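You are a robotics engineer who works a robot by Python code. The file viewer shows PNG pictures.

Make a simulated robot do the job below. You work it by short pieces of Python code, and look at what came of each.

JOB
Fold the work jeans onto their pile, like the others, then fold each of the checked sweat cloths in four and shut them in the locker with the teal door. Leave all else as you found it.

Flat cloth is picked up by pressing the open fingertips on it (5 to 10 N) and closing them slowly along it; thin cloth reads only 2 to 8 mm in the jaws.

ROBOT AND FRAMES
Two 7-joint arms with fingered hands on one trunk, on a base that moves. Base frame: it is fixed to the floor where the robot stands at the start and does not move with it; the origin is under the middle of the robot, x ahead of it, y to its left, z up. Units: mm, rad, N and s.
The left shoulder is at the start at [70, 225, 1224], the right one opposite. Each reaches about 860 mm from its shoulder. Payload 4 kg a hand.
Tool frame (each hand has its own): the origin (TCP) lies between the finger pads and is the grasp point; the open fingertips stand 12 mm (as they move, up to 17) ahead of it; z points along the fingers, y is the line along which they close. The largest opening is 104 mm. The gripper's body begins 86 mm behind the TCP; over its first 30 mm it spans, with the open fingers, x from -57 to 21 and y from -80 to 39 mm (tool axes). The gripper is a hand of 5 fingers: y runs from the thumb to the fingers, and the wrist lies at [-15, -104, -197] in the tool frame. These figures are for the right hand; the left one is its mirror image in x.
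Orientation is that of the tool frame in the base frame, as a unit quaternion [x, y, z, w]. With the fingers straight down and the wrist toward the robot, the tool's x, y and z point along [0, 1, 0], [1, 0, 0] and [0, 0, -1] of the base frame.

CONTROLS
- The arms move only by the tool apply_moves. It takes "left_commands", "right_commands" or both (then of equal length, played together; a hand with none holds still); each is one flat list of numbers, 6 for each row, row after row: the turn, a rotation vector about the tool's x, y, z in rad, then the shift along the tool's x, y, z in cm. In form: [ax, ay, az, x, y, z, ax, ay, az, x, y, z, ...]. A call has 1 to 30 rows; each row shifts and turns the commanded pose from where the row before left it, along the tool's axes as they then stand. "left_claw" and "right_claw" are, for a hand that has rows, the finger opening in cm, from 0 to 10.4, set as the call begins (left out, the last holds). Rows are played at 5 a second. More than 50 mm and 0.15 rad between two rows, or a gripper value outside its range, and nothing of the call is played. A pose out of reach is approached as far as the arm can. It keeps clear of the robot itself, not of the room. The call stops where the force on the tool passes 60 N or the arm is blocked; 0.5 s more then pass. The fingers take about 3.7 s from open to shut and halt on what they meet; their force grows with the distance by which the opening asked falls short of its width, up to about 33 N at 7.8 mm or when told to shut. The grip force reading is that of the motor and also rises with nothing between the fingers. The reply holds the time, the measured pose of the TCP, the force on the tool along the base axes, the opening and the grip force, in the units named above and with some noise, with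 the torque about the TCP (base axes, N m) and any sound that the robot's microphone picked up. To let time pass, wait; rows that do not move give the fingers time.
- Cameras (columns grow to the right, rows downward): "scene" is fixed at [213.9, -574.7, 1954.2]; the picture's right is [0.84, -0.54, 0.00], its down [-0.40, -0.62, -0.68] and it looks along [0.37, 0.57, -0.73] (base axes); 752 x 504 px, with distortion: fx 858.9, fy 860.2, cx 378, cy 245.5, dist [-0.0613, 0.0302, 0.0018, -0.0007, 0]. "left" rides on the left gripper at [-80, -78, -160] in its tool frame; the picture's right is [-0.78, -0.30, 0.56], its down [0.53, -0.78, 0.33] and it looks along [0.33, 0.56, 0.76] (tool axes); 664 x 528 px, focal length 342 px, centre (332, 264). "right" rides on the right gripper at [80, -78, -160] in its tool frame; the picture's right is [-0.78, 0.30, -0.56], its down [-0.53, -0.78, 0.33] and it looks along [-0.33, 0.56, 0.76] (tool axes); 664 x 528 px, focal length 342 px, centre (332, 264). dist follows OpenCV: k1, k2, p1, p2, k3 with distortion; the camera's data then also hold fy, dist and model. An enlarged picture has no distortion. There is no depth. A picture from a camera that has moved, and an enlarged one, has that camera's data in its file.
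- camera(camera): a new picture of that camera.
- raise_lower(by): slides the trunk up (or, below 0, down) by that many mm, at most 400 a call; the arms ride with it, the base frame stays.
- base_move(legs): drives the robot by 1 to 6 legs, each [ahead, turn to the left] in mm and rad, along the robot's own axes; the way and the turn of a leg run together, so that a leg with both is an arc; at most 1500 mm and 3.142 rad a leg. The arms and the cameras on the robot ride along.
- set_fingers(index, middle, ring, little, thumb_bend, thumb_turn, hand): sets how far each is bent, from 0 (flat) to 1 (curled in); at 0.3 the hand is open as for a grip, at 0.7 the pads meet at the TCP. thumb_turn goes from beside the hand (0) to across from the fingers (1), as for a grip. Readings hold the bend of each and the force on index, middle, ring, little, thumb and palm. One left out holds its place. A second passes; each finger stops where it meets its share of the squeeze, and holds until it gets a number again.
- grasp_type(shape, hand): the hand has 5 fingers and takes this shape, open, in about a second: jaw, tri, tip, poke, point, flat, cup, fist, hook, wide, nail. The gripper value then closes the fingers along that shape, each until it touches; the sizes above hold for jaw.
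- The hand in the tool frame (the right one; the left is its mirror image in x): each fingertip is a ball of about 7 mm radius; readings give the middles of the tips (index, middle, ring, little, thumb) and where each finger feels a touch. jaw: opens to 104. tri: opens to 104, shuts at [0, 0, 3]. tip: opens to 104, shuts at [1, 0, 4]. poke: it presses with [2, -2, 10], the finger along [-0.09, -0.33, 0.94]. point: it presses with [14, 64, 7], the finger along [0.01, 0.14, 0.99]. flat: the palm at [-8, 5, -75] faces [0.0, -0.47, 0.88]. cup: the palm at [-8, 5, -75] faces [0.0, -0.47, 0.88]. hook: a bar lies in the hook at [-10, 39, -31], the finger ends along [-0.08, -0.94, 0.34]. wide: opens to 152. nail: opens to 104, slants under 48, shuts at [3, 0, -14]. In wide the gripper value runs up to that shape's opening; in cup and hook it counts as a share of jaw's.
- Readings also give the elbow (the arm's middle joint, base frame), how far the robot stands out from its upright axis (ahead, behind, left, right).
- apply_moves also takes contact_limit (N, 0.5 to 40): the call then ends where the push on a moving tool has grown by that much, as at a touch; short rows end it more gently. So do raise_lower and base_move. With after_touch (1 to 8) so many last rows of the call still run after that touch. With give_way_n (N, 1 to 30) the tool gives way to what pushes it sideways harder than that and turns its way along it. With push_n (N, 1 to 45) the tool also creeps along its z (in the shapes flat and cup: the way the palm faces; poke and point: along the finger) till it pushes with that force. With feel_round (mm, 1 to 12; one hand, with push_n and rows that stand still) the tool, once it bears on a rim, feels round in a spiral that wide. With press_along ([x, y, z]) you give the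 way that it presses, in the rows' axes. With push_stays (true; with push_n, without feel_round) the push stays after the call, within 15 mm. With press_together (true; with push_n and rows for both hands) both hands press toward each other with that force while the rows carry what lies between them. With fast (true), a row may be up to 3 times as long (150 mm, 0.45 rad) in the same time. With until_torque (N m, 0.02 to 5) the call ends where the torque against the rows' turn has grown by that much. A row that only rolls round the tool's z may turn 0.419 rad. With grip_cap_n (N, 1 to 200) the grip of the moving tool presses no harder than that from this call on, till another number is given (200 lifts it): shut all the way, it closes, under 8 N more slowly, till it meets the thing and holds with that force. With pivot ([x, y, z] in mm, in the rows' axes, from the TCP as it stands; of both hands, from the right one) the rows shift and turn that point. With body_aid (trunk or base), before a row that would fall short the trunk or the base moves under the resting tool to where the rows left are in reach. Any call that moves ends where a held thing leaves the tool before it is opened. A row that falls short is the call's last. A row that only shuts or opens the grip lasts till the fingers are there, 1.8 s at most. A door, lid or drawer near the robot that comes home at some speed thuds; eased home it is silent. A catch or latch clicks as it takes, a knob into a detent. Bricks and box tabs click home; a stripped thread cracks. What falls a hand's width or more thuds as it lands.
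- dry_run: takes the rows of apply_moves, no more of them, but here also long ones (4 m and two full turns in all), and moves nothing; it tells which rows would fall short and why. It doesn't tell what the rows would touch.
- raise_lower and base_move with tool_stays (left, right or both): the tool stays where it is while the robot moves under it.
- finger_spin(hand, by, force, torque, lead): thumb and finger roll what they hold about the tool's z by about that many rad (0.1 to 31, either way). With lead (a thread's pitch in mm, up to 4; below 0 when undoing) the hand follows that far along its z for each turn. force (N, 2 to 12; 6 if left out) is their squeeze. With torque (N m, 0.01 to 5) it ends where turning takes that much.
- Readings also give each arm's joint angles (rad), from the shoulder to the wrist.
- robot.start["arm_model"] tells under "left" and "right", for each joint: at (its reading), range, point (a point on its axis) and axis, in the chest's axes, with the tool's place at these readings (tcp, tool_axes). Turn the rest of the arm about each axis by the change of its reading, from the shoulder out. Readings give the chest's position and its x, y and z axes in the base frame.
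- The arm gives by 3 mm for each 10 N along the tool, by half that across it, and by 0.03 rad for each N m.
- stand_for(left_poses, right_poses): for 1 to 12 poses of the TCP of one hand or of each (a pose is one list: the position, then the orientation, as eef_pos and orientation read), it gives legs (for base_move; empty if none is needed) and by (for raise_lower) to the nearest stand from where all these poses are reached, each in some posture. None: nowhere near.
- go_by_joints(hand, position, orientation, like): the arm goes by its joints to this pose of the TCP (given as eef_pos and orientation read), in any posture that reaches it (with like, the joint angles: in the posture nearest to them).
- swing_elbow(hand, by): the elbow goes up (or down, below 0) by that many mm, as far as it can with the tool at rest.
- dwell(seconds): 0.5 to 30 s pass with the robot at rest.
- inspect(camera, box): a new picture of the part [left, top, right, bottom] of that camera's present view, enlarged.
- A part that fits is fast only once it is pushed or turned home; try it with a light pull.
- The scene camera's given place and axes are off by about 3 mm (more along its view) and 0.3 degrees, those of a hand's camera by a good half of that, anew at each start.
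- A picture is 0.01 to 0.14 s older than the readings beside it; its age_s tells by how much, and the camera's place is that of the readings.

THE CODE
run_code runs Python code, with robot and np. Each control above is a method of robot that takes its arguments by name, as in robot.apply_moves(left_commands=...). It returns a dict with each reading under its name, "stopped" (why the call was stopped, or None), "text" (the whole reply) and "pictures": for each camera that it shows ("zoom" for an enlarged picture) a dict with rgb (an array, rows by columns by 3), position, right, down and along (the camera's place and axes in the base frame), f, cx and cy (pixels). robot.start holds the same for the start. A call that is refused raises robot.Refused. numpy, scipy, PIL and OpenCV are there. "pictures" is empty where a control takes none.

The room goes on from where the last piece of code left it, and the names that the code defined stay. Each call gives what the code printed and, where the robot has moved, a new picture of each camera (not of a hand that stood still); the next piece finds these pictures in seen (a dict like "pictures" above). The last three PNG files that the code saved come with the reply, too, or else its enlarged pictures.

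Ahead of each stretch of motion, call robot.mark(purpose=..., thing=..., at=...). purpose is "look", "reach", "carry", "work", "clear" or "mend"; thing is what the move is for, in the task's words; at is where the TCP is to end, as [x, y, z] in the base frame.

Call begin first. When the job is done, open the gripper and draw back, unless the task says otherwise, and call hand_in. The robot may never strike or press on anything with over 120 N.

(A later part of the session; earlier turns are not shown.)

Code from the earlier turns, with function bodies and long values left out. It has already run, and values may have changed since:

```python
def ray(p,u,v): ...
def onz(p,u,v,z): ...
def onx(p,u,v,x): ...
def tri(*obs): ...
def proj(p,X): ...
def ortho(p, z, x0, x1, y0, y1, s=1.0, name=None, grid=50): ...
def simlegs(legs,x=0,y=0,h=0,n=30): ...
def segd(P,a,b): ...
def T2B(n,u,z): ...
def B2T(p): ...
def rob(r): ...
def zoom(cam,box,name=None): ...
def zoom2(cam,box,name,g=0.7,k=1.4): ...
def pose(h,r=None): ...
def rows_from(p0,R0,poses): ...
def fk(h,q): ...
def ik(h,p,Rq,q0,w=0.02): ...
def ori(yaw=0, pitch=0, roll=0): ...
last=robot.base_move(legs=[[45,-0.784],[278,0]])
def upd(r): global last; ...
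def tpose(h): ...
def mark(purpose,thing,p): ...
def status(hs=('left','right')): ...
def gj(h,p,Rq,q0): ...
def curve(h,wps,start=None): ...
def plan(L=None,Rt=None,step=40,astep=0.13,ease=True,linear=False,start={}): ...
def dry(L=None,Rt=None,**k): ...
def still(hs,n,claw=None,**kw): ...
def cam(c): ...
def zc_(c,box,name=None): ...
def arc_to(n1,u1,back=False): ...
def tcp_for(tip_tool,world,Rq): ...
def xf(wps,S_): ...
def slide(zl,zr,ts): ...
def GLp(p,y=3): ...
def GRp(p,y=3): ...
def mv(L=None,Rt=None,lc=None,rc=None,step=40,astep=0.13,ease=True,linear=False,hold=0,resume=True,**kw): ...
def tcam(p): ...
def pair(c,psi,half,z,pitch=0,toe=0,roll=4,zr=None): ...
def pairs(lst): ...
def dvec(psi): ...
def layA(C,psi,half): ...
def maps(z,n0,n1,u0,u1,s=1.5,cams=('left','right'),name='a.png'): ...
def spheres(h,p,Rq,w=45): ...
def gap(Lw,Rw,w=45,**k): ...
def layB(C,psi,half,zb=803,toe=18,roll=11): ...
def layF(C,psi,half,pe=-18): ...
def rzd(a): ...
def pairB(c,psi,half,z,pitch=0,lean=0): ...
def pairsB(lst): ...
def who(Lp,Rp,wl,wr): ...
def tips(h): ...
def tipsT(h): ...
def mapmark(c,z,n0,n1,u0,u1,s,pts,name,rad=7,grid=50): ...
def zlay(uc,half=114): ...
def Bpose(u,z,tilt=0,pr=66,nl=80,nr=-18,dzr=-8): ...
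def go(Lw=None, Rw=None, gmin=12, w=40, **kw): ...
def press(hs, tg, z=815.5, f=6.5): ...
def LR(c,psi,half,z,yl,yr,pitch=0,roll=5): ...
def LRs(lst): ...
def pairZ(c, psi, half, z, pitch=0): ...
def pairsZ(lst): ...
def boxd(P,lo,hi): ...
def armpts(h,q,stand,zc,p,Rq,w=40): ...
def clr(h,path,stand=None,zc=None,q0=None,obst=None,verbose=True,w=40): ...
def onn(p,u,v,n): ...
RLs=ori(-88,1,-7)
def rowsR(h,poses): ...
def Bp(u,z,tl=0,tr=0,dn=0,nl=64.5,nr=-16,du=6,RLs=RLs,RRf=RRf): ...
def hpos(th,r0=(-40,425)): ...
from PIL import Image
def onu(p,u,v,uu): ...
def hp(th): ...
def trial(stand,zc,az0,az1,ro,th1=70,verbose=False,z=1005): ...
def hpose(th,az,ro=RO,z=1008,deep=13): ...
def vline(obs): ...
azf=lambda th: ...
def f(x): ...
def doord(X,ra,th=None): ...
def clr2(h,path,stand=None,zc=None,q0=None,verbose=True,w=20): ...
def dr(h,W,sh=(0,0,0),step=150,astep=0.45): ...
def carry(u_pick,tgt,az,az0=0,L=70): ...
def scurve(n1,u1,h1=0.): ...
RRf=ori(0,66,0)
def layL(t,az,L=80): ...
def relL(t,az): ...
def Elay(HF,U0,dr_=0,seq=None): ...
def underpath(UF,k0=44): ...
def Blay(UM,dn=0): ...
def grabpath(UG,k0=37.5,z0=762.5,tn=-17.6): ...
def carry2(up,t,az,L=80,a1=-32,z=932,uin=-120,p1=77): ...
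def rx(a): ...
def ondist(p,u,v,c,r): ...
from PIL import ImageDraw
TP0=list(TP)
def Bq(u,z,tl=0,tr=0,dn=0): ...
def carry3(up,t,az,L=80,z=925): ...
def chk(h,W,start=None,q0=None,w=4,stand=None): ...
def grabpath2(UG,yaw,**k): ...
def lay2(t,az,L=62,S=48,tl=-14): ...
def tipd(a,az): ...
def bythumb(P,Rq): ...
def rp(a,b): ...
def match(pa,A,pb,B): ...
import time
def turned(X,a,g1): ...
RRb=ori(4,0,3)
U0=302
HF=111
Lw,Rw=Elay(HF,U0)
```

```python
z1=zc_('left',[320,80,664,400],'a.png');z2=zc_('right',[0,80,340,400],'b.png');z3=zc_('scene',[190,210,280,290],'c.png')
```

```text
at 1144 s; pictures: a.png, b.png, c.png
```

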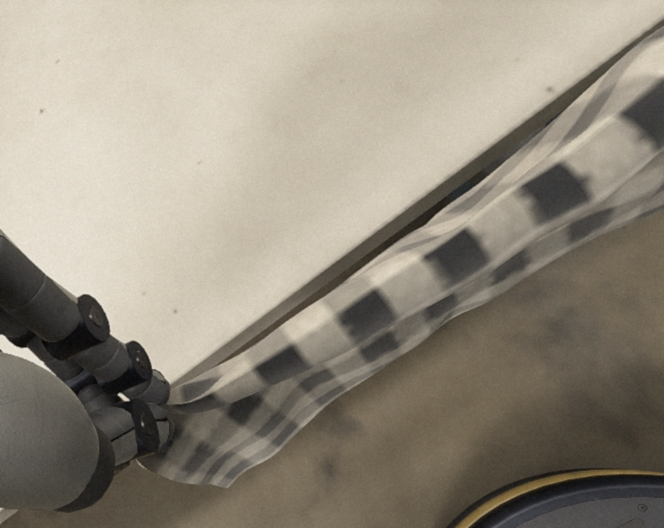

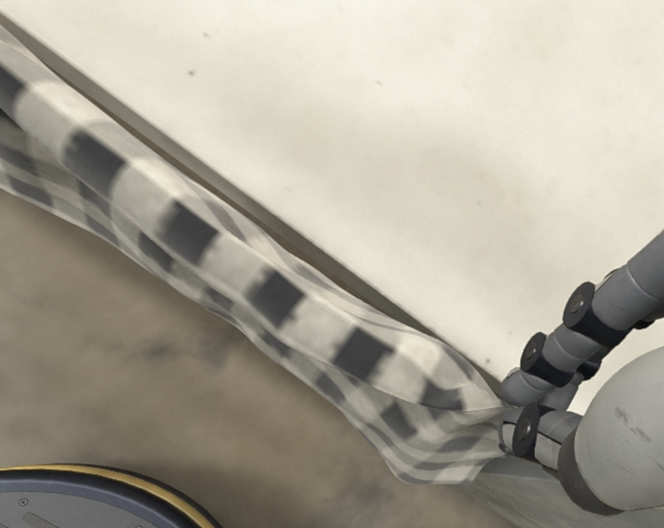

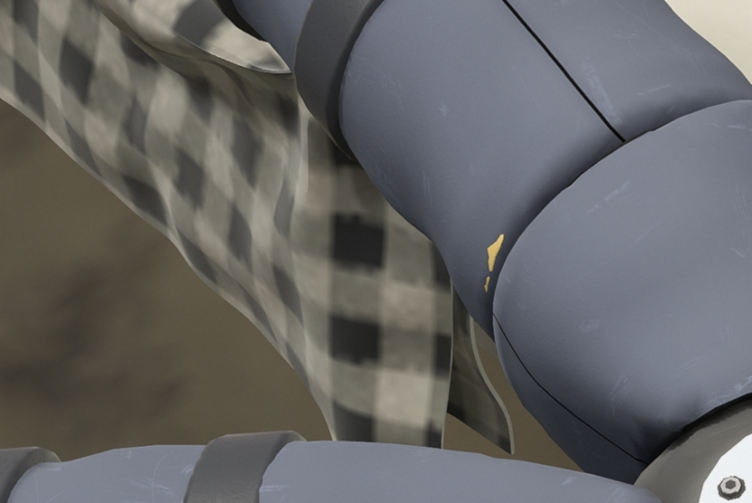

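```python
r=mv([((-57,U0+116,954),ori(-7,-10,-4))],[((-57,U0-116,954),ori(7,-10,4))],step=3,contact_limit=6);status()
span=tpose('left')[0][1]-tpose('right')[0][1];print(span)
z2=zc_('right',[0,80,340,400],'b.png');z1=zc_('left',[320,80,664,400],'a.png')
```

```text
t 1145.4 stopped None rob [-4.89821e+02  3.07003e+02 -1.00000e-03] zc 1126.0
  left [-57.  417.9 954.1] y [ 0.98 -0.12 -0.17] z [-0.18 -0.05 -0.98] F [-0.7 -1.3  1.8] w 0.0 gf 32.7 [0.0, 0.0, 0.2, 0.0, 0.0, 0.0] q [ 1.4   0.8  -1.23  2.27  1.17 -1.62  1.3 ] elb [-176.  752. 1090.]
  right [-57.1 186.5 953.5] y [ 0.98  0.12 -0.17] z [-0.18  0.05 -0.98] F [-1.1  1.2 -0.1] w 0.0 gf 32.6 [0.0, 0.1, 0.0, 0.0, 0.0, 0.1] q [ 1.66  0.85 -1.52  2.27  1.24 -1.44  1.35] elb [-187. -154. 1147.]
231.34221005707008
at 1146 s; pictures: scene, right, left, b.png, a.png
```

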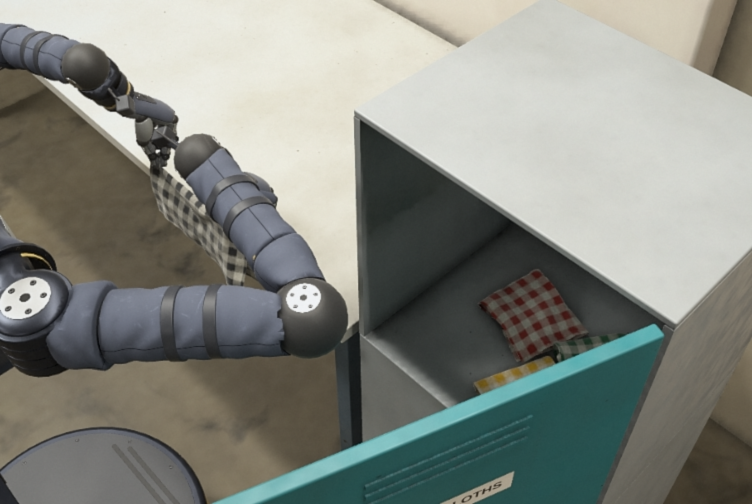

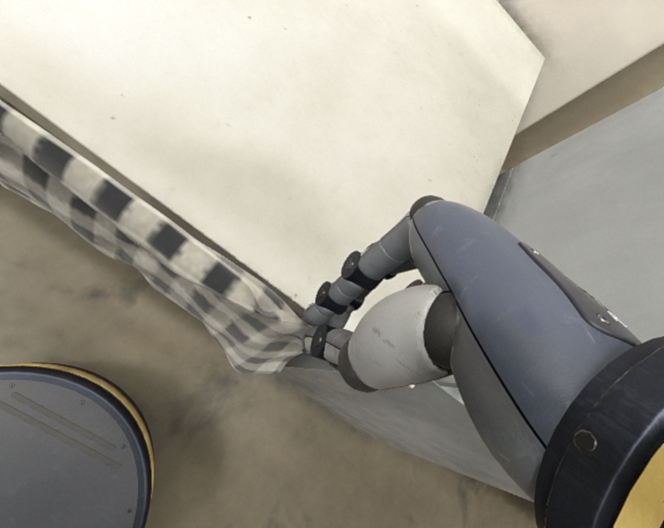

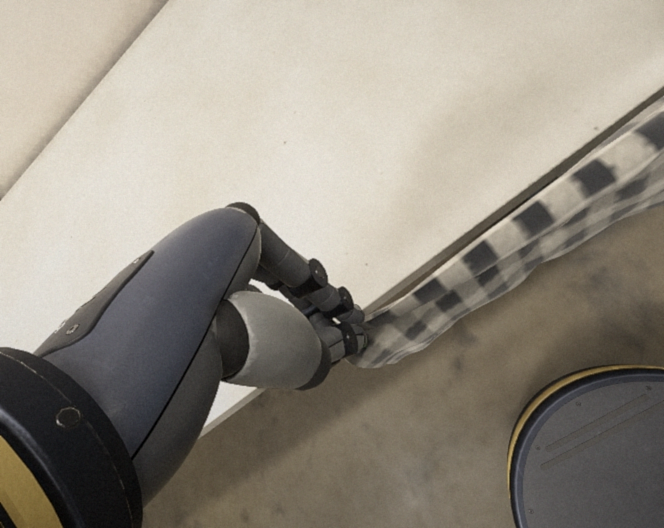

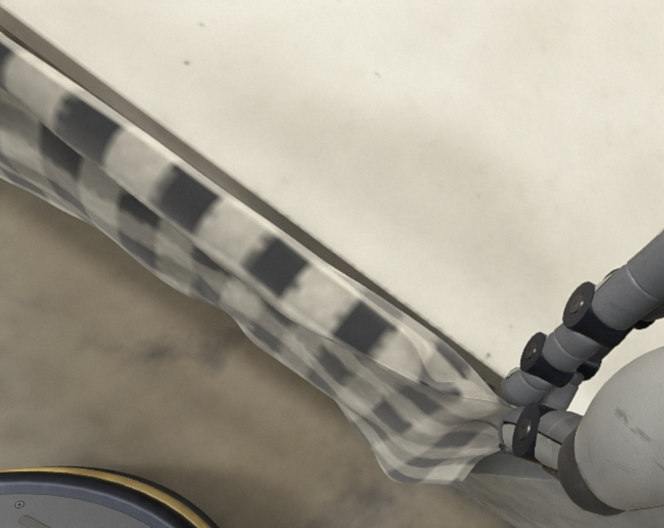

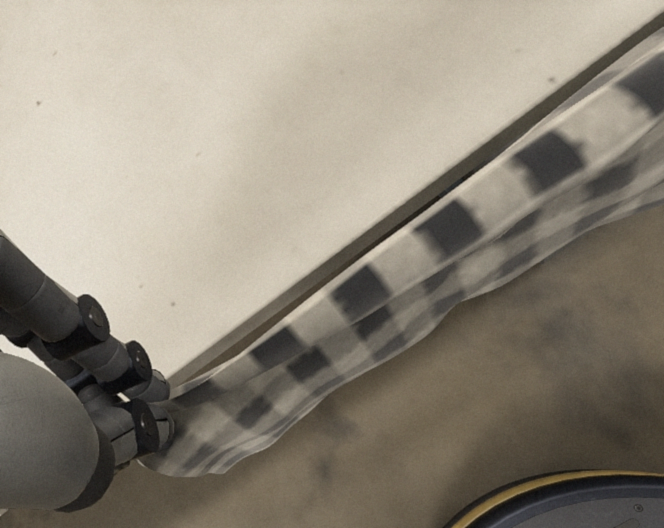

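```python
HF=115.3
Lw,Rw=Elay(HF,U0)
Lw+=[((76,U0+HF,825),ori(-7,-16,-4))];Rw+=[((76,U0-HF,825),ori(7,-16,4))]
chk('right',Rw[1:])
mark('work','black sweat cloth',(76,U0-HF,825))
r=go(Lw[1:],Rw[1:],step=17,w=2);status()
maps(805,-80,130,150,460,s=2.2)
z=zc_('scene',[150,130,330,320],'b.png')
```

```text
err 0.0 jlim 0.22 wall 34.0 floor 157.0 door 179.0 table 8.0
t 1149.5 stopped None rob [-4.89821e+02  3.07003e+02 -1.00000e-03] zc 1126.4
  left [ 76.4 418.  825.1] y [ 0.96 -0.11 -0.27] z [-0.28 -0.03 -0.96] F [ 0.  -1.4 -0.7] w 0.0 gf 33.4 [0.1, 0.0, 0.1, 0.1, 0.1, 0.0] q [ 1.23  0.61 -1.36  1.64  1.04 -1.33  0.94] elb [-150.  702. 1037.]
  right [ 77.  186.1 825.2] y [ 0.96  0.11 -0.27] z [-0.27  0.04 -0.96] F [-2.4  1.9 -1.2] w 0.0 gf 32.9 [0.0, 0.0, 0.0, 0.0, 0.0, 0.0] q [ 1.44  0.63 -1.65  1.64  1.17 -1.16  1.02] elb [-143.  -98. 1089.]
at 1150 s; pictures: scene, right, left, a.png, b.png
```

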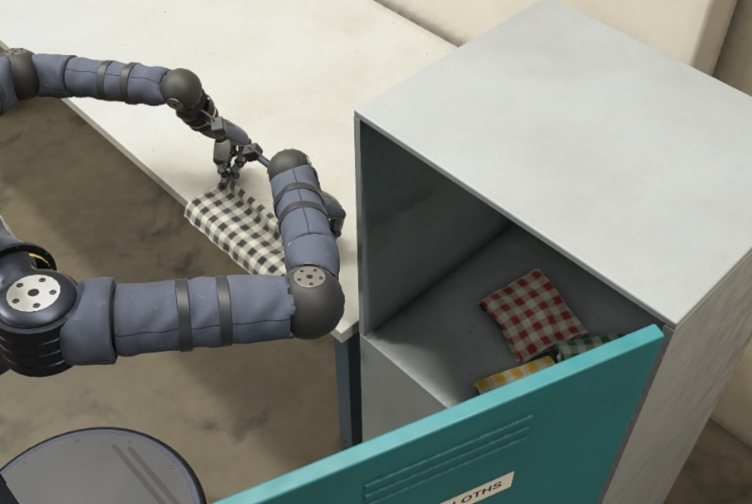

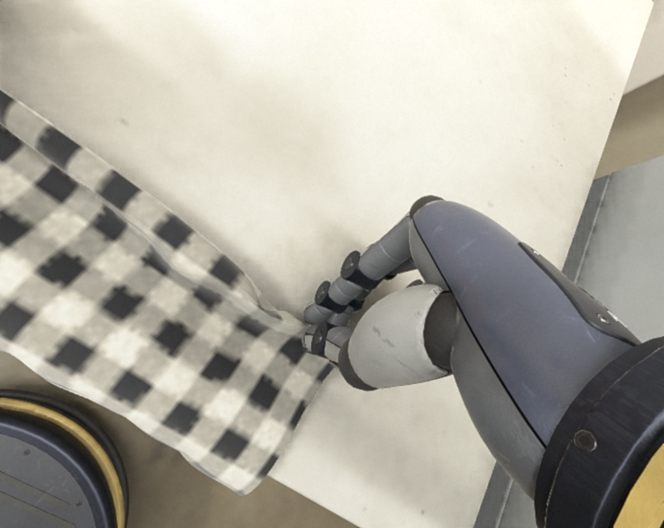

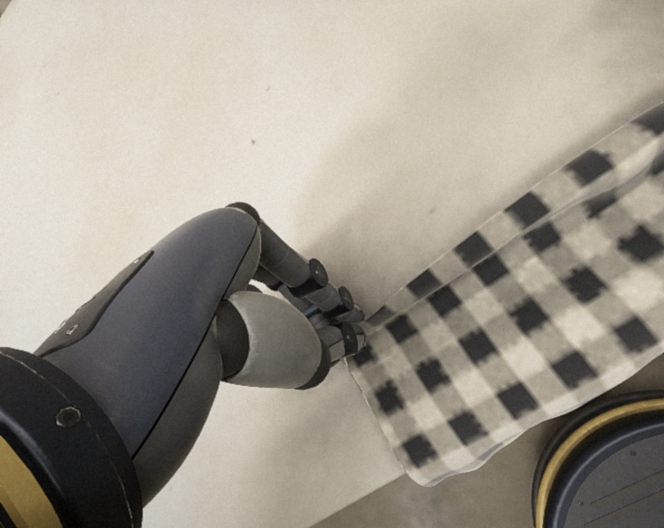

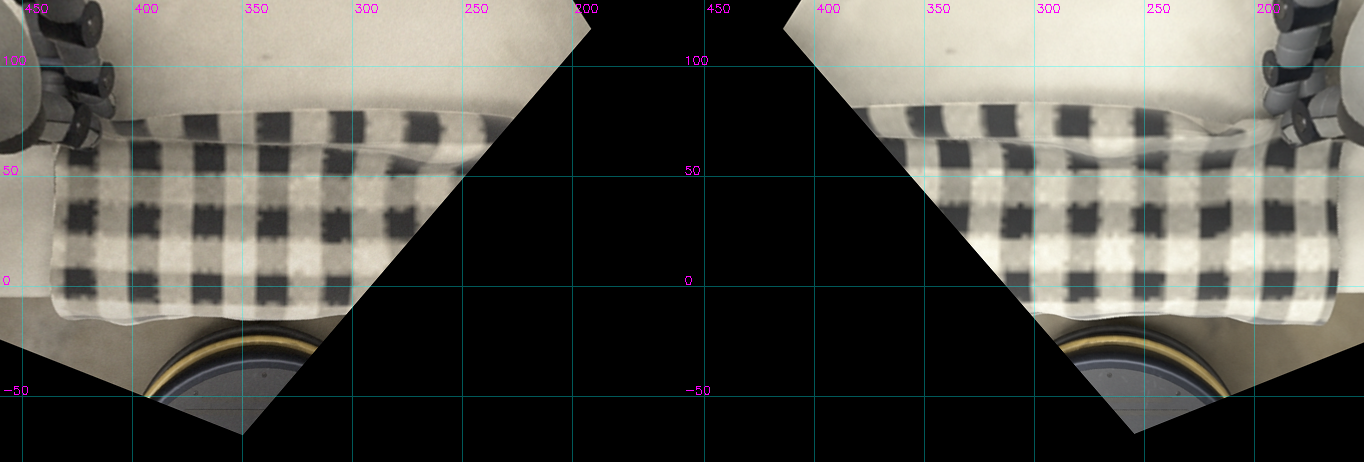

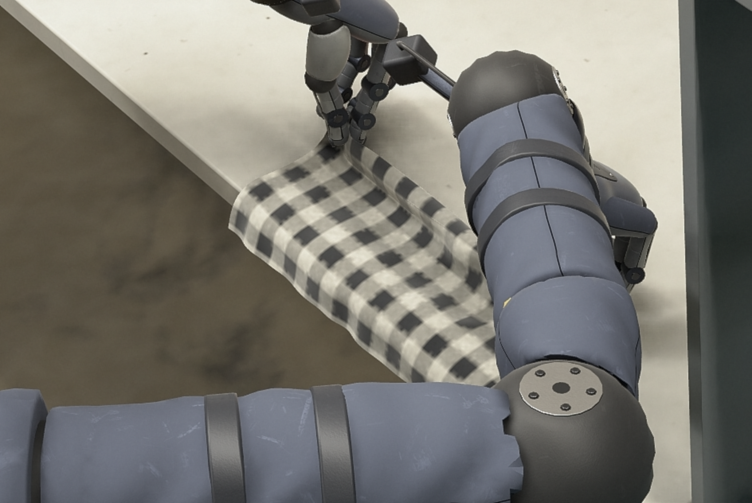

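```python
r=go([((71,U0+HF,823),ori(-7,-16,-4))],[((71,U0-HF,823),ori(7,-16,4))],step=5,w=2)
mark('clear','black sweat cloth',(70,U0-HF-2,872))
r=still(['left','right'],5,claw=24)
r=go([((73,U0+HF+1,840),ori(-7,-15,-4)),((74,U0+HF+2,870),ori(-12,-10,-4))],[((73,U0-HF-1,840),ori(7,-15,4)),((66,U0-HF-2,872),ori(7,-8,4))],step=14,w=24)
status()
maps(805,-80,130,150,460,s=2.2)
z=zc_('scene',[150,130,330,320],'b.png')
```

```text
t 1154.4 stopped None rob [-4.89821e+02  3.07003e+02 -1.00000e-03] zc 1125.9
  left [ 73.5 418.4 869.9] y [ 0.96 -0.2  -0.17] z [-0.18 -0.03 -0.98] F [-0.6 -1.2  0.3] w 23.9 gf 0.1 [0.0, 0.1, 0.0, 0.1, 0.0, 0.1] q [ 1.29  0.68 -1.34  1.77  1.04 -1.31  0.91] elb [-156.  721. 1056.]
  right [ 65.9 183.8 871.8] y [ 0.98  0.12 -0.14] z [-0.15  0.05 -0.99] F [-0.3  1.  -0.2] w 23.6 gf 0.1 [0.0, 0.0, 0.1, 0.1, 0.1, 0.0] q [ 1.49  0.72 -1.61  1.84  1.07 -1.19  1.12] elb [-159. -123. 1105.]
at 1154 s; pictures: scene, right, left, a.png, b.png
```

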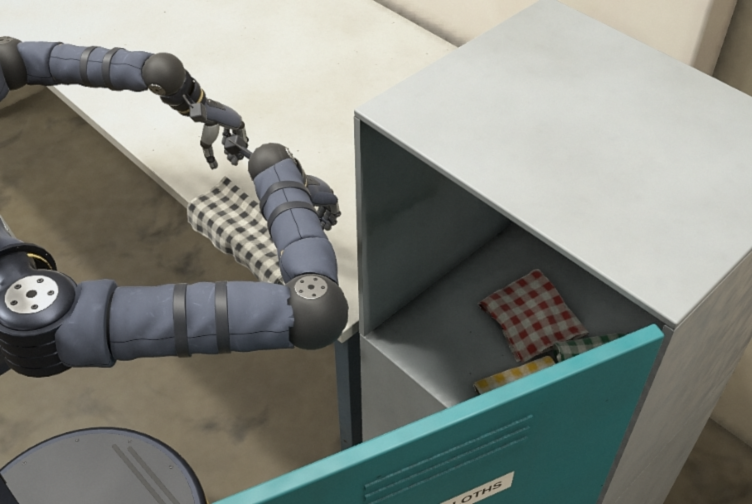

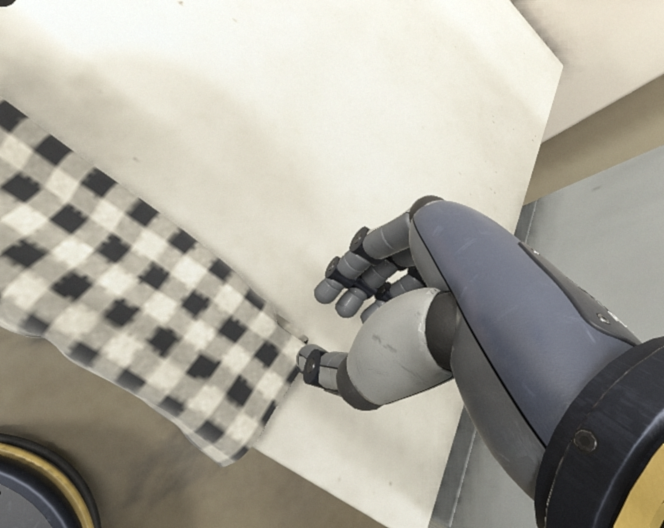

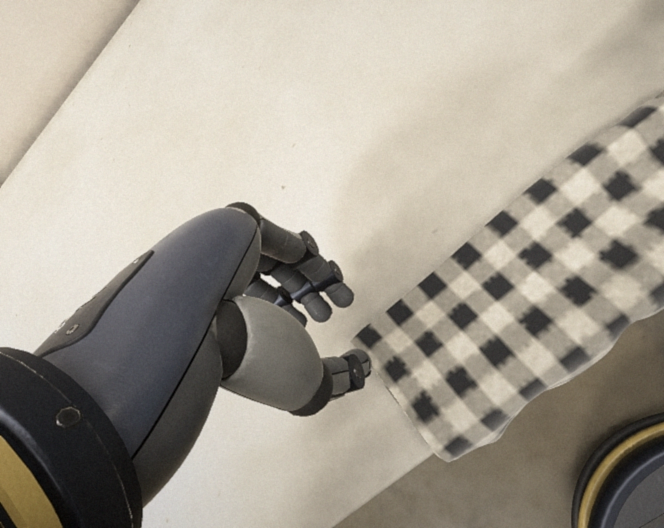

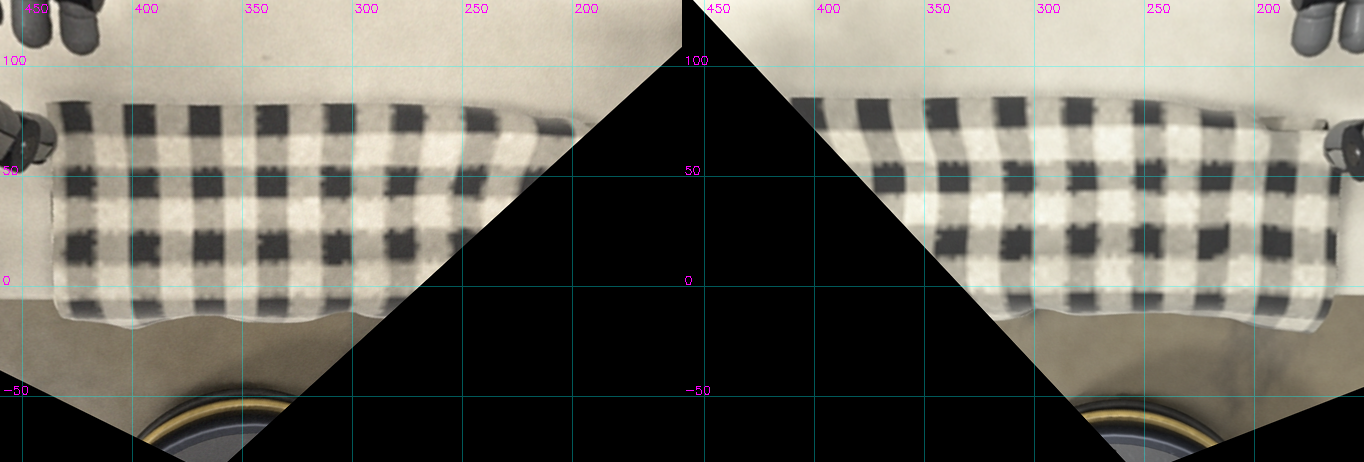

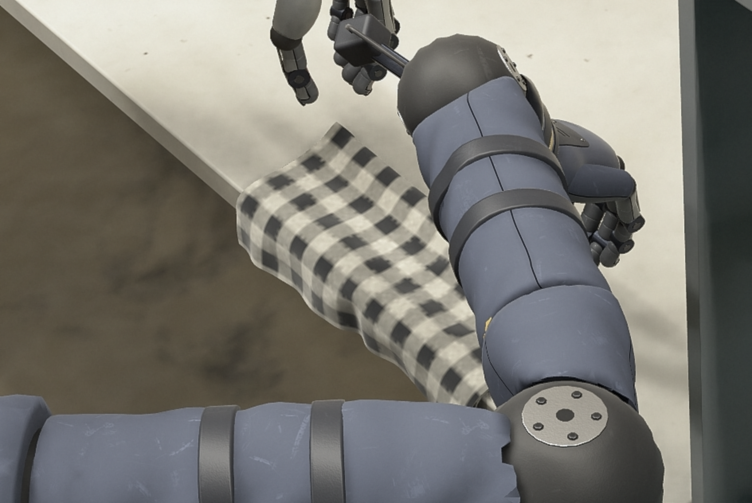

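```python
UM=300;UF=301
Lw=[((74,388,880),ori(-35,-4,-3)),((68,328,868),ori(-72,0,-5)),((63,UM-1,836),RLs)]
Rw=[((10,198,878),ori(5,22,2)),((-66,250,832),ori(0,56,0)),((-72,UF,783),RRf)]
q,_o=chk('right',Rw,w=60);print(q.round(2));q,_o=chk('left',Lw,w=34);print(q.round(2))
mark('reach','black sweat cloth',(63,UM-1,813.5))
r=go(Lw,Rw,lc=34,rc=75,step=32,w=60)
status()
z=zc_('right',[80,150,400,400],'a.png')
im=Image.open('a.png').convert('RGB')
d=ImageDraw.Draw(im)
for zz in (750,760,770,780,790,800):
    uv=proj(z,[[-16,u,zz] for u in range(260,451,10)])
    d.line([tuple(x[:2]) for x in uv],fill=(0,0,255),width=1);d.text(tuple(uv[-1][:2]),str(zz),fill=(255,0,255))
for u in (270,UF,330,400):
    uv=proj(z,[[-16,u,745],[-16,u,805]]);d.line([tuple(x[:2]) for x in uv],fill=(255,0,0));d.text(tuple(uv[0][:2]),str(u),fill=(255,0,255))
im.save('b.png')
```

```text
err 0.01 jlim 0.03 wall 64.0 floor 173.0 door 187.0 table 40.0
[ 0.76  0.26 -2.07  1.79 -1.1  -1.98  1.84]
err 0.01 jlim 0.72 wall 260.0 floor 271.0 door 695.0 table 21.0
[ 1.2   0.35 -1.24  1.26  1.7  -1.2  -0.74]
t 1157.4 stopped None rob [-4.89821e+02  3.07003e+02 -1.00000e-03] zc 1126.5
  left [ 62.7 298.9 836.3] y [ 0.04 -1.    0.02] z [-0.12 -0.02 -0.99] F [-0.1 -1.4  1.3] w 32.2 gf 0.1 [0.0, 0.0, 0.1, 0.1, 0.1, 0.0] q [ 1.2   0.36 -1.26  1.27  1.72 -1.19 -0.73] elb [-121.  629. 1018.]
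  right [-72.7 302.3 783.4] y [ 0.4  -0.    0.91] z [ 0.91  0.   -0.4 ] F [ 0.8 -1.8 -0.9] w 76.5 gf 0.2 [0.0, 0.1, 0.1, 0.0, 0.0, 0.0] q [ 0.57  0.33 -1.85  1.79 -1.29 -1.79  1.76] elb [-253.   -8.  855.]
at 1157 s; pictures: scene, right, left, a.png, b.png
```

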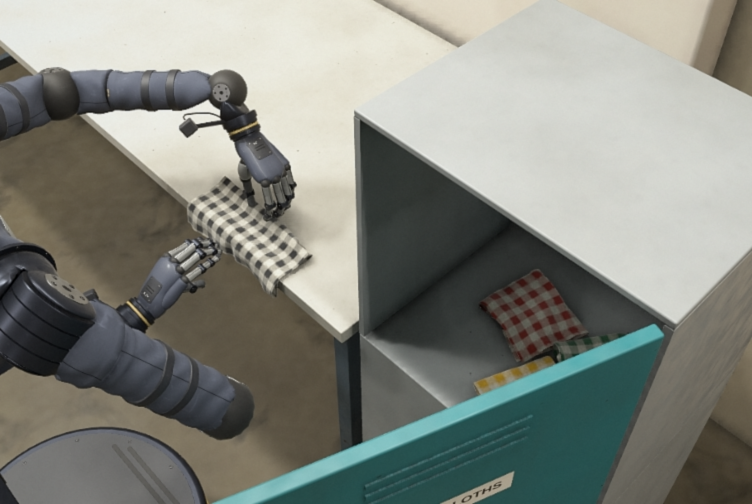

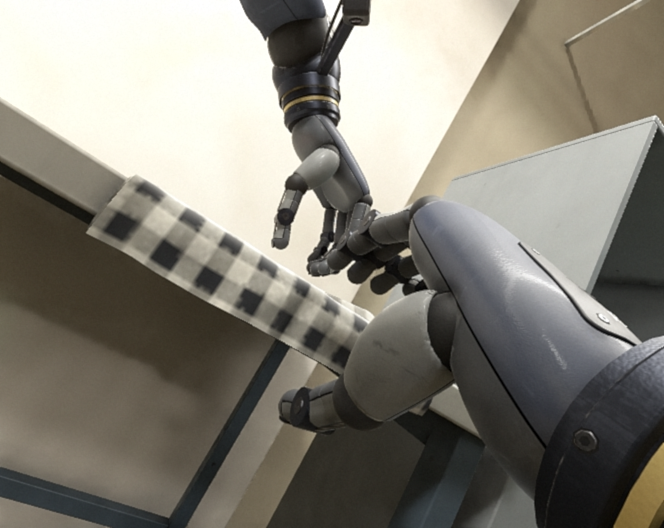

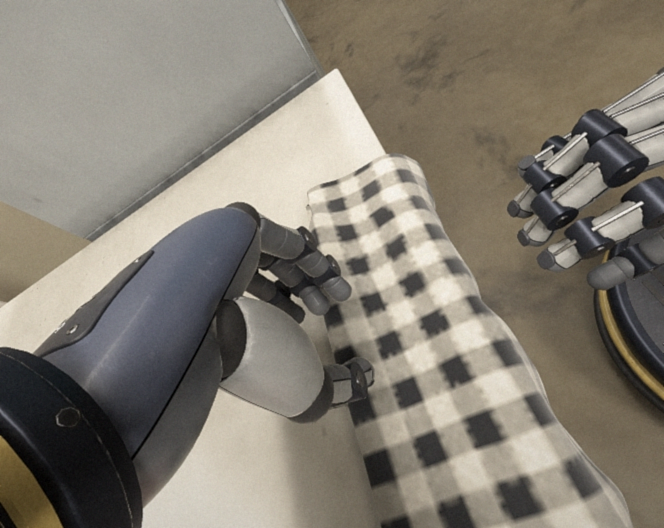

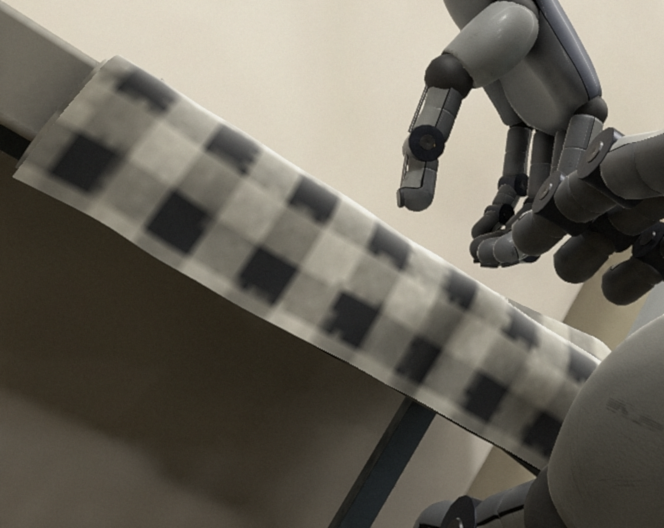

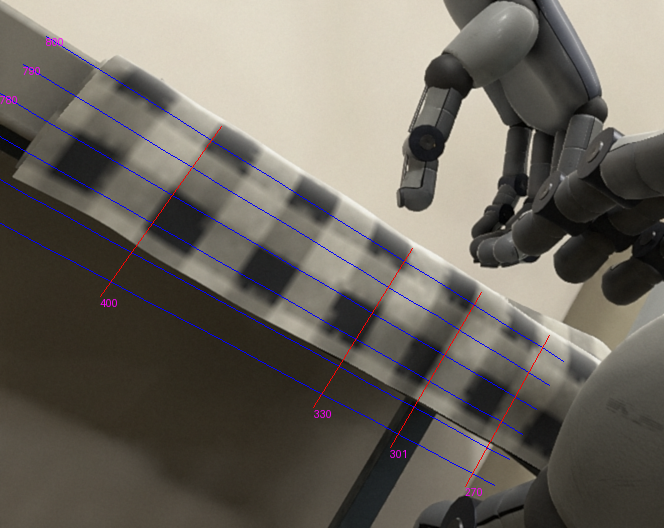

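```python
r=mv([((63,UM-1,814),RLs)],[((-58,UF,783),RRf)],step=12)
r=still(['left'],3,push_n=6.5,push_stays=True)
TP=[(a,b+dz) for (a,b),dz in zip(TP0,[1,1,1,1,1,0,0]+[0]*9)]
mark('reach','black sweat cloth',(-17,UF,809))
r=mv(None,[((-25,UF,783),RRf),((15,UF,783),RRf)],step=24)
r=upd(robot.apply_moves(right_commands=rowsR('right',underpath(UF)),right_claw=0))
status();print(tipsT('right').round(1))
TP=TP0
z=zc_('right',[0,170,480,500],'a.png')
```

```text
t 1164.5 stopped None rob [-4.89821e+02  3.07003e+02 -1.00000e-03] zc 1126.3
  left [ 62.2 298.2 812.9] y [ 0.04 -1.    0.02] z [-0.12 -0.03 -0.99] F [ 1.4 -1.9  6.4] w 22.3 gf 0.7 [0.0, 0.1, 0.1, 0.1, 0.0, 0.0] q [ 1.16  0.36 -1.26  1.25  1.7  -1.16 -0.77] elb [-125.  626. 1006.]
  right [-17.4 300.5 810.4] y [ 0.4  -0.    0.91] z [ 0.91 -0.   -0.4 ] F [ 0.6 -1.1  0.7] w 0.0 gf 33.0 [0.0, 0.0, 0.0, 0.0, 0.0, 0.0] q [ 0.61  0.35 -1.71  1.8  -1.22 -1.65  1.74] elb [-239.  -16.  866.]
[[-13.9 307.  809.3]
 [-12.9 290.6 809.4]
 [-16.9 272.6 809.2]
 [-28.  258.6 817. ]
 [-17.  300.9 799.9]]
at 1165 s; pictures: scene, right, left, a.png
```

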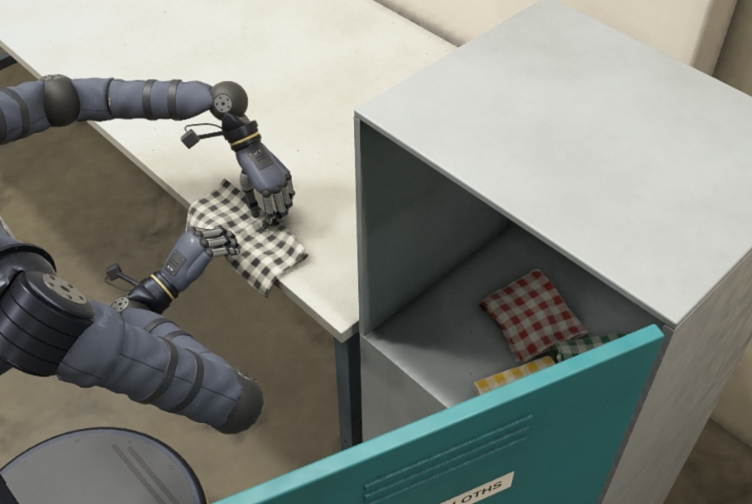

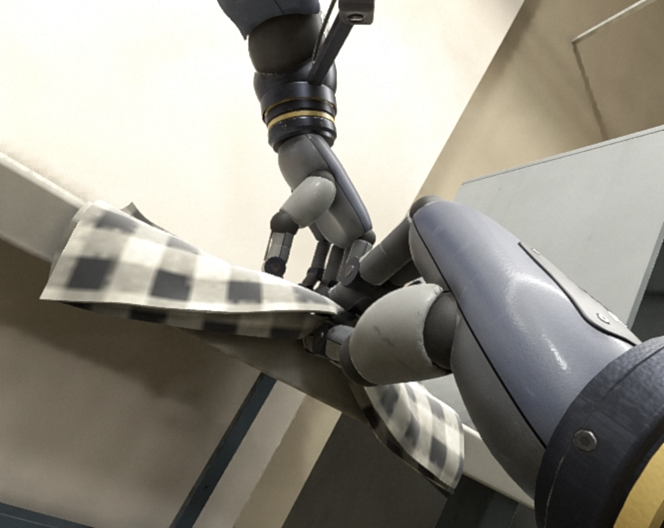

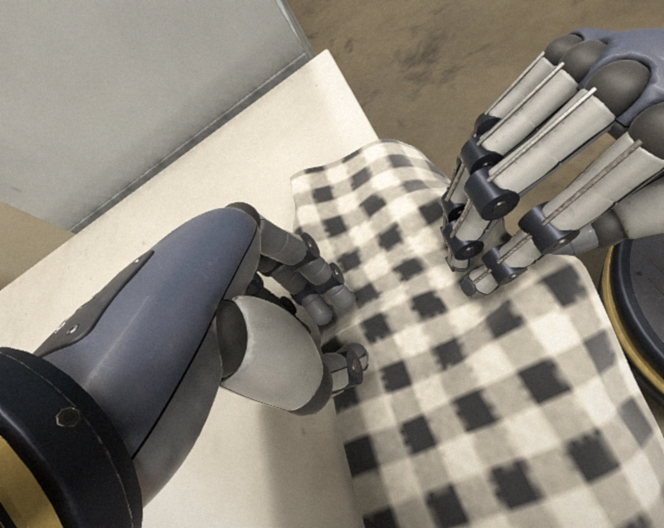

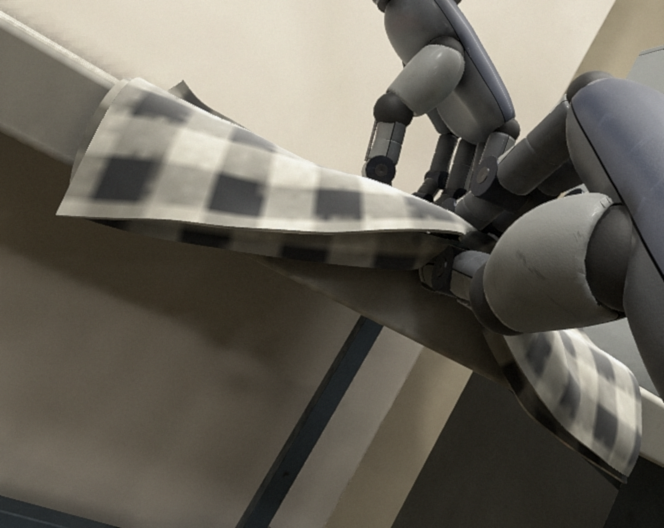

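```python
z=zc_('right',[255,275,395,385],'a.png');z2=zc_('scene',[215,215,295,305],'b.png');print(np.array(last['right_fingertips']).round(1))
```

```text
[[  6.5   0.4   3.6]
 [ -9.9   0.9   4.6]
 [-27.9  -0.8   1. ]
 [-42.    1.9 -12.2]
 [  0.3  -9.4   4.6]]
at 1165 s; pictures: a.png, b.png
```

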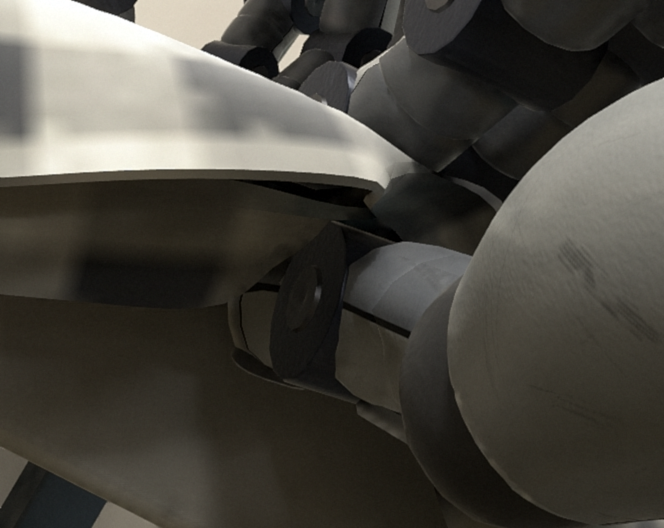

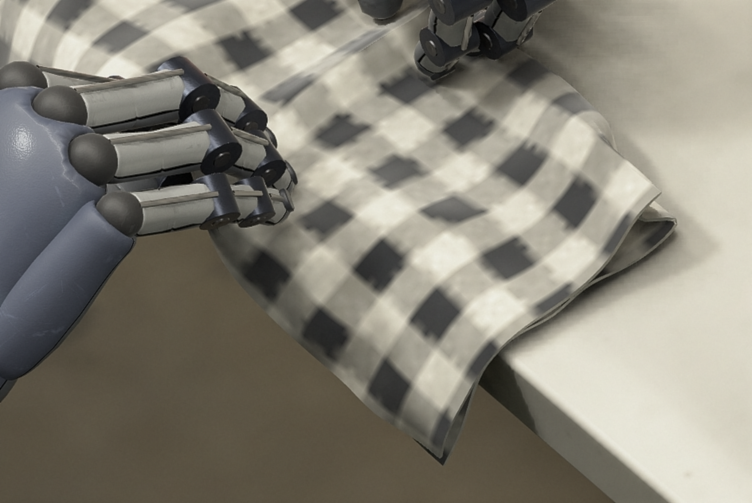

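```python
r=still(['left'],7,claw=0,push_n=6.5);status(['left'])
def Bq(u,z,tl=0,tr=0,dn=0): return Bp(u,z,tl,tr,dn,nl=59.5,nr=-17,du=1)
mark('work','black sweat cloth',(-15,UM-2,844))
W=[Bq(UM-2,850,5,7,2)]
r=go([w[0] for w in W],[w[1] for w in W],step=13,gmin=3,w=2)
status()
```

```text
t 1166.9 stopped None rob [-4.89821e+02  3.07003e+02 -1.00000e-03] zc 1126.2
  left [ 61.3 298.7 812. ] y [ 0.04 -1.    0.02] z [-0.12 -0.03 -0.99] F [-0.2 -0.1  7.3] w 2.3 gf 33.5 [0.0, 0.0, 0.0, 0.0, 0.1, 0.0] q [ 1.16  0.36 -1.26  1.25  1.7  -1.16 -0.77] elb [-125.  626. 1005.]
t 1168.5 stopped None rob [-4.89821e+02  3.07003e+02 -1.00000e-03] zc 1126.2
  left [ 63.3 298.9 847.7] y [ 0.03 -0.99  0.1 ] z [-0.12 -0.1  -0.99] F [-5.3  1.4  4.3] w 1.1 gf 33.3 [0.0, 0.1, 0.0, 0.0, 0.1, 0.1] q [ 1.17  0.39 -1.2   1.29  1.75 -1.18 -0.78] elb [-126.  637. 1011.]
  right [-14.9 299.5 843.1] y [0.41 0.11 0.91] z [ 0.91 -0.04 -0.41] F [ 0.8 -1.1 -3.2] w 0.0 gf 33.1 [0.1, 0.0, 0.0, 0.0, 0.0, 0.1] q [ 0.66  0.39 -1.69  1.92 -1.18 -1.62  1.54] elb [-229.  -26.  878.]
at 1169 s; pictures: scene, right, left
```

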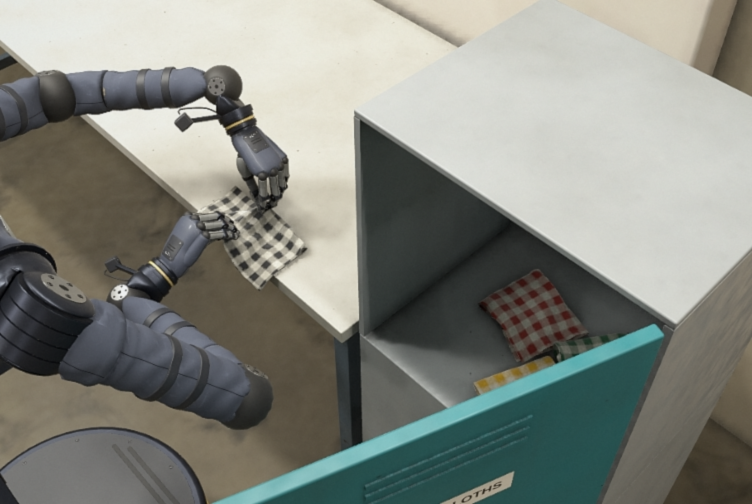

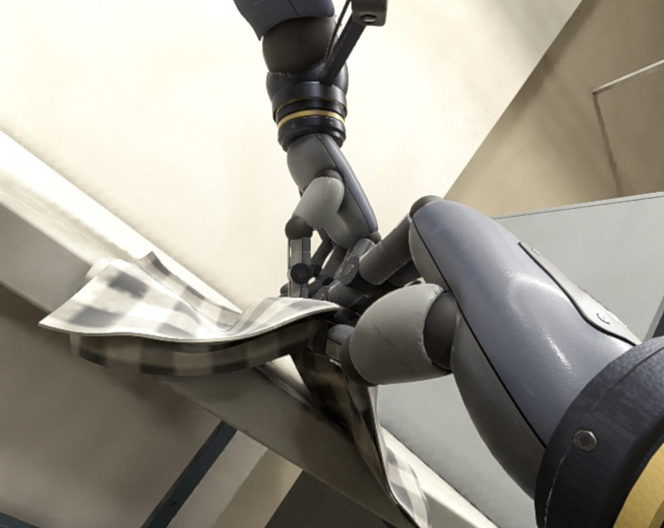

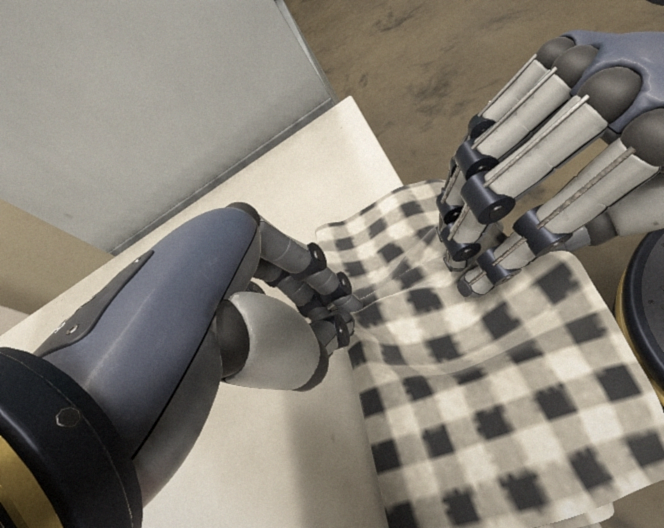

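```python
def Bq(u,z,tl=0,tr=0,dn=0): return Bp(u,z,tl,tr,dn,nl=57.5,nr=-17,du=1)
mark('work','black sweat cloth',(-9,UM-47,958))
W=[Bq(UM-20,910,18,25,6),Bq(UM-47,964,28,38,8)]
r=go([w[0] for w in W],[w[1] for w in W],step=17,gmin=1,w=2)
status()
z=zc_('scene',[170,130,350,310],'a.png')
```

```text
t 1171.1 stopped None rob [-4.89821e+02  3.07003e+02 -1.00000e-03] zc 1125.5
  left [ 65.2 252.8 963.3] y [ 0.03 -0.87  0.49] z [-0.12 -0.49 -0.87] F [  3.2 -11.   -0.6] w 0.0 gf 33.3 [0.1, 0.1, 0.1, 0.0, 0.0, 0.0] q [ 1.14  0.38 -0.98  1.33  1.98 -1.11 -0.85] elb [-128.  635. 1005.]
  right [ -9.2 253.7 957.7] y [0.41 0.56 0.72] z [ 0.91 -0.26 -0.32] F [ 1.   0.2 -2. ] w 0.0 gf 33.3 [0.0, 0.0, 0.0, 0.1, 0.0, 0.0] q [ 0.93  0.54 -1.67  2.31 -0.88 -1.62  0.82] elb [-185.  -73.  949.]
at 1171 s; pictures: scene, right, left, a.png
```

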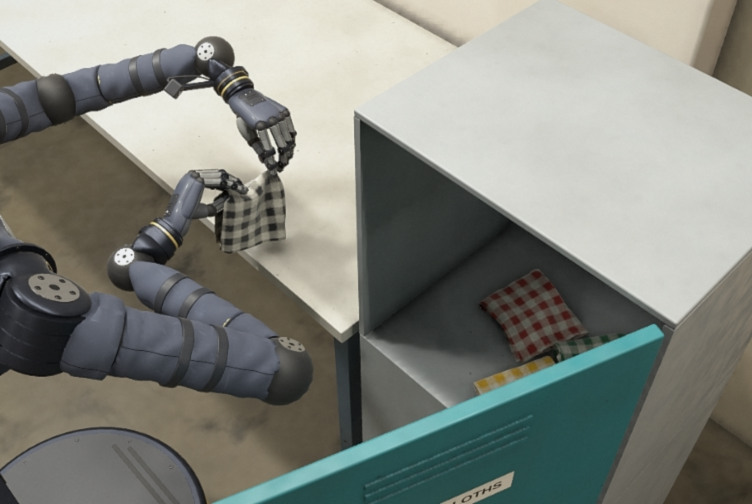

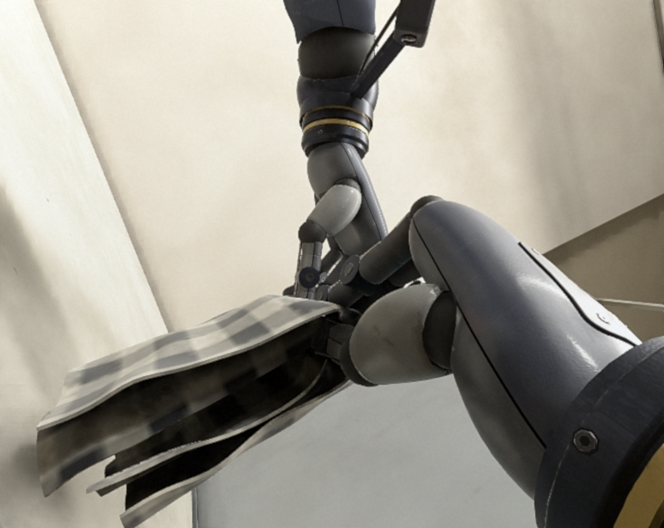

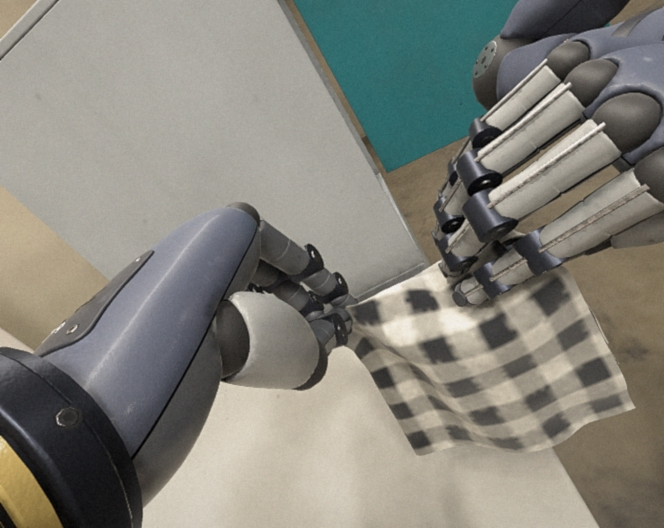

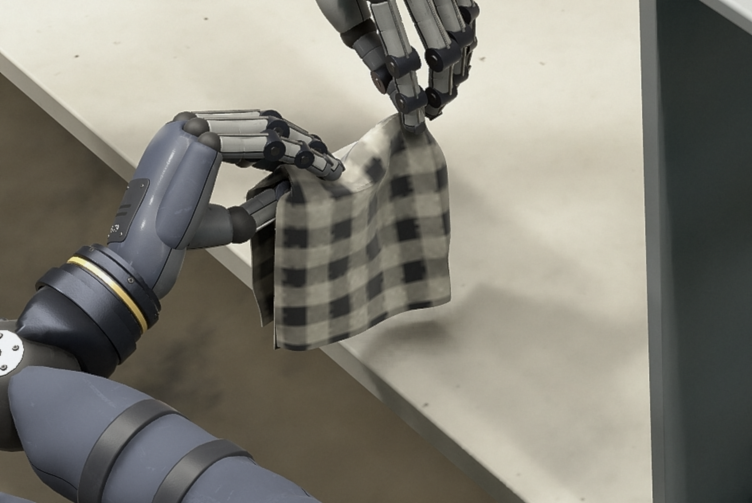

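```python
r=upd(robot.dwell(seconds=0.5));status()
print(np.array(last['left_fingertips']).round(1))
W=Blay(UM);print([(np.round(w[0][0]),np.round(w[1][0])) for w in W])
print('gap',gap([w[0] for w in W],[w[1] for w in W],2))
```

```text
t 1175.8 stopped None rob [-4.89821e+02  3.07003e+02 -1.00000e-03] zc 1125.5
  left [ 65.3 252.6 963.1] y [ 0.03 -0.87  0.49] z [-0.12 -0.48 -0.87] F [ 1.9 12.9 -0.5] w 0.0 gf 32.9 [0.1, 0.0, 0.0, 0.1, 0.0, 0.0] q [ 1.14  0.38 -0.98  1.33  1.98 -1.12 -0.85] elb [-127.  634. 1005.]
  right [ -9.  254.  958.2] y [0.41 0.56 0.72] z [ 0.91 -0.26 -0.32] F [ 0.3  0.1 -2.3] w 0.0 gf 33.0 [0.0, 0.0, 0.1, 0.0, 0.1, 0.1] q [ 0.93  0.54 -1.67  2.31 -0.88 -1.62  0.82] elb [-185.  -73.  949.]
[[ -6.8  14.7   6.2]
 [ 12.1   5.4   4.1]
 [ 27.7   0.9   0.2]
 [ 41.6   2.7 -11. ]
 [ -1.7   5.   -1.5]]
[(array([ 66., 256., 938.]), array([ -9, 257, 932])), (array([ 66., 280., 925.]), array([ -9, 281, 919])), (array([ 66., 320., 910.]), array([ -9, 321, 904])), (array([ 66., 360., 878.]), array([ -8, 361, 872])), (array([ 66., 394., 850.]), array([ -8, 395, 844])), (array([ 68., 414., 834.]), array([ -7, 415, 828]))]
gap 47
at 1176 s; pictures: scene
```

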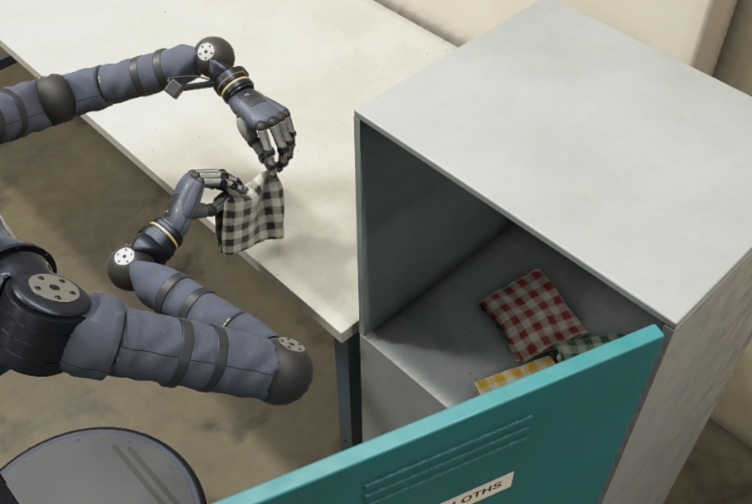

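```python
W=Blay(UM)
mark('work','black sweat cloth',tuple(W[-1][1][0]))
r=go([w[0] for w in W],[w[1] for w in W],step=15,gmin=1,w=2,grip_cap_n=16)
status()
z=zc_('scene',[140,110,320,290],'a.png')
```

```text
t 1179.8 stopped None rob [-4.89821e+02  3.07003e+02 -1.00000e-03] zc 1126.7
  left [ 67.3 414.6 833.4] y [ 0.04 -0.86  0.51] z [-0.12 -0.51 -0.85] F [ 1.4 -2.2  2.6] w 0.0 gf 16.2 [0.1, 0.0, 0.0, 0.1, 0.0, 0.0] q [ 0.87  0.6  -0.85  1.18  2.13 -1.3  -1.32] elb [-194.  702.  955.]
  right [ -8.  415.5 827.9] y [0.4  0.65 0.65] z [ 0.92 -0.28 -0.29] F [ 1.1 -1.7 -1.9] w 0.0 gf 16.2 [0.0, 0.0, 0.1, 0.0, 0.0, 0.0] q [ 0.76  0.03 -1.78  1.61 -1.   -1.58  0.91] elb [-196.   89.  883.]
at 1180 s; pictures: scene, right, left, a.png
```

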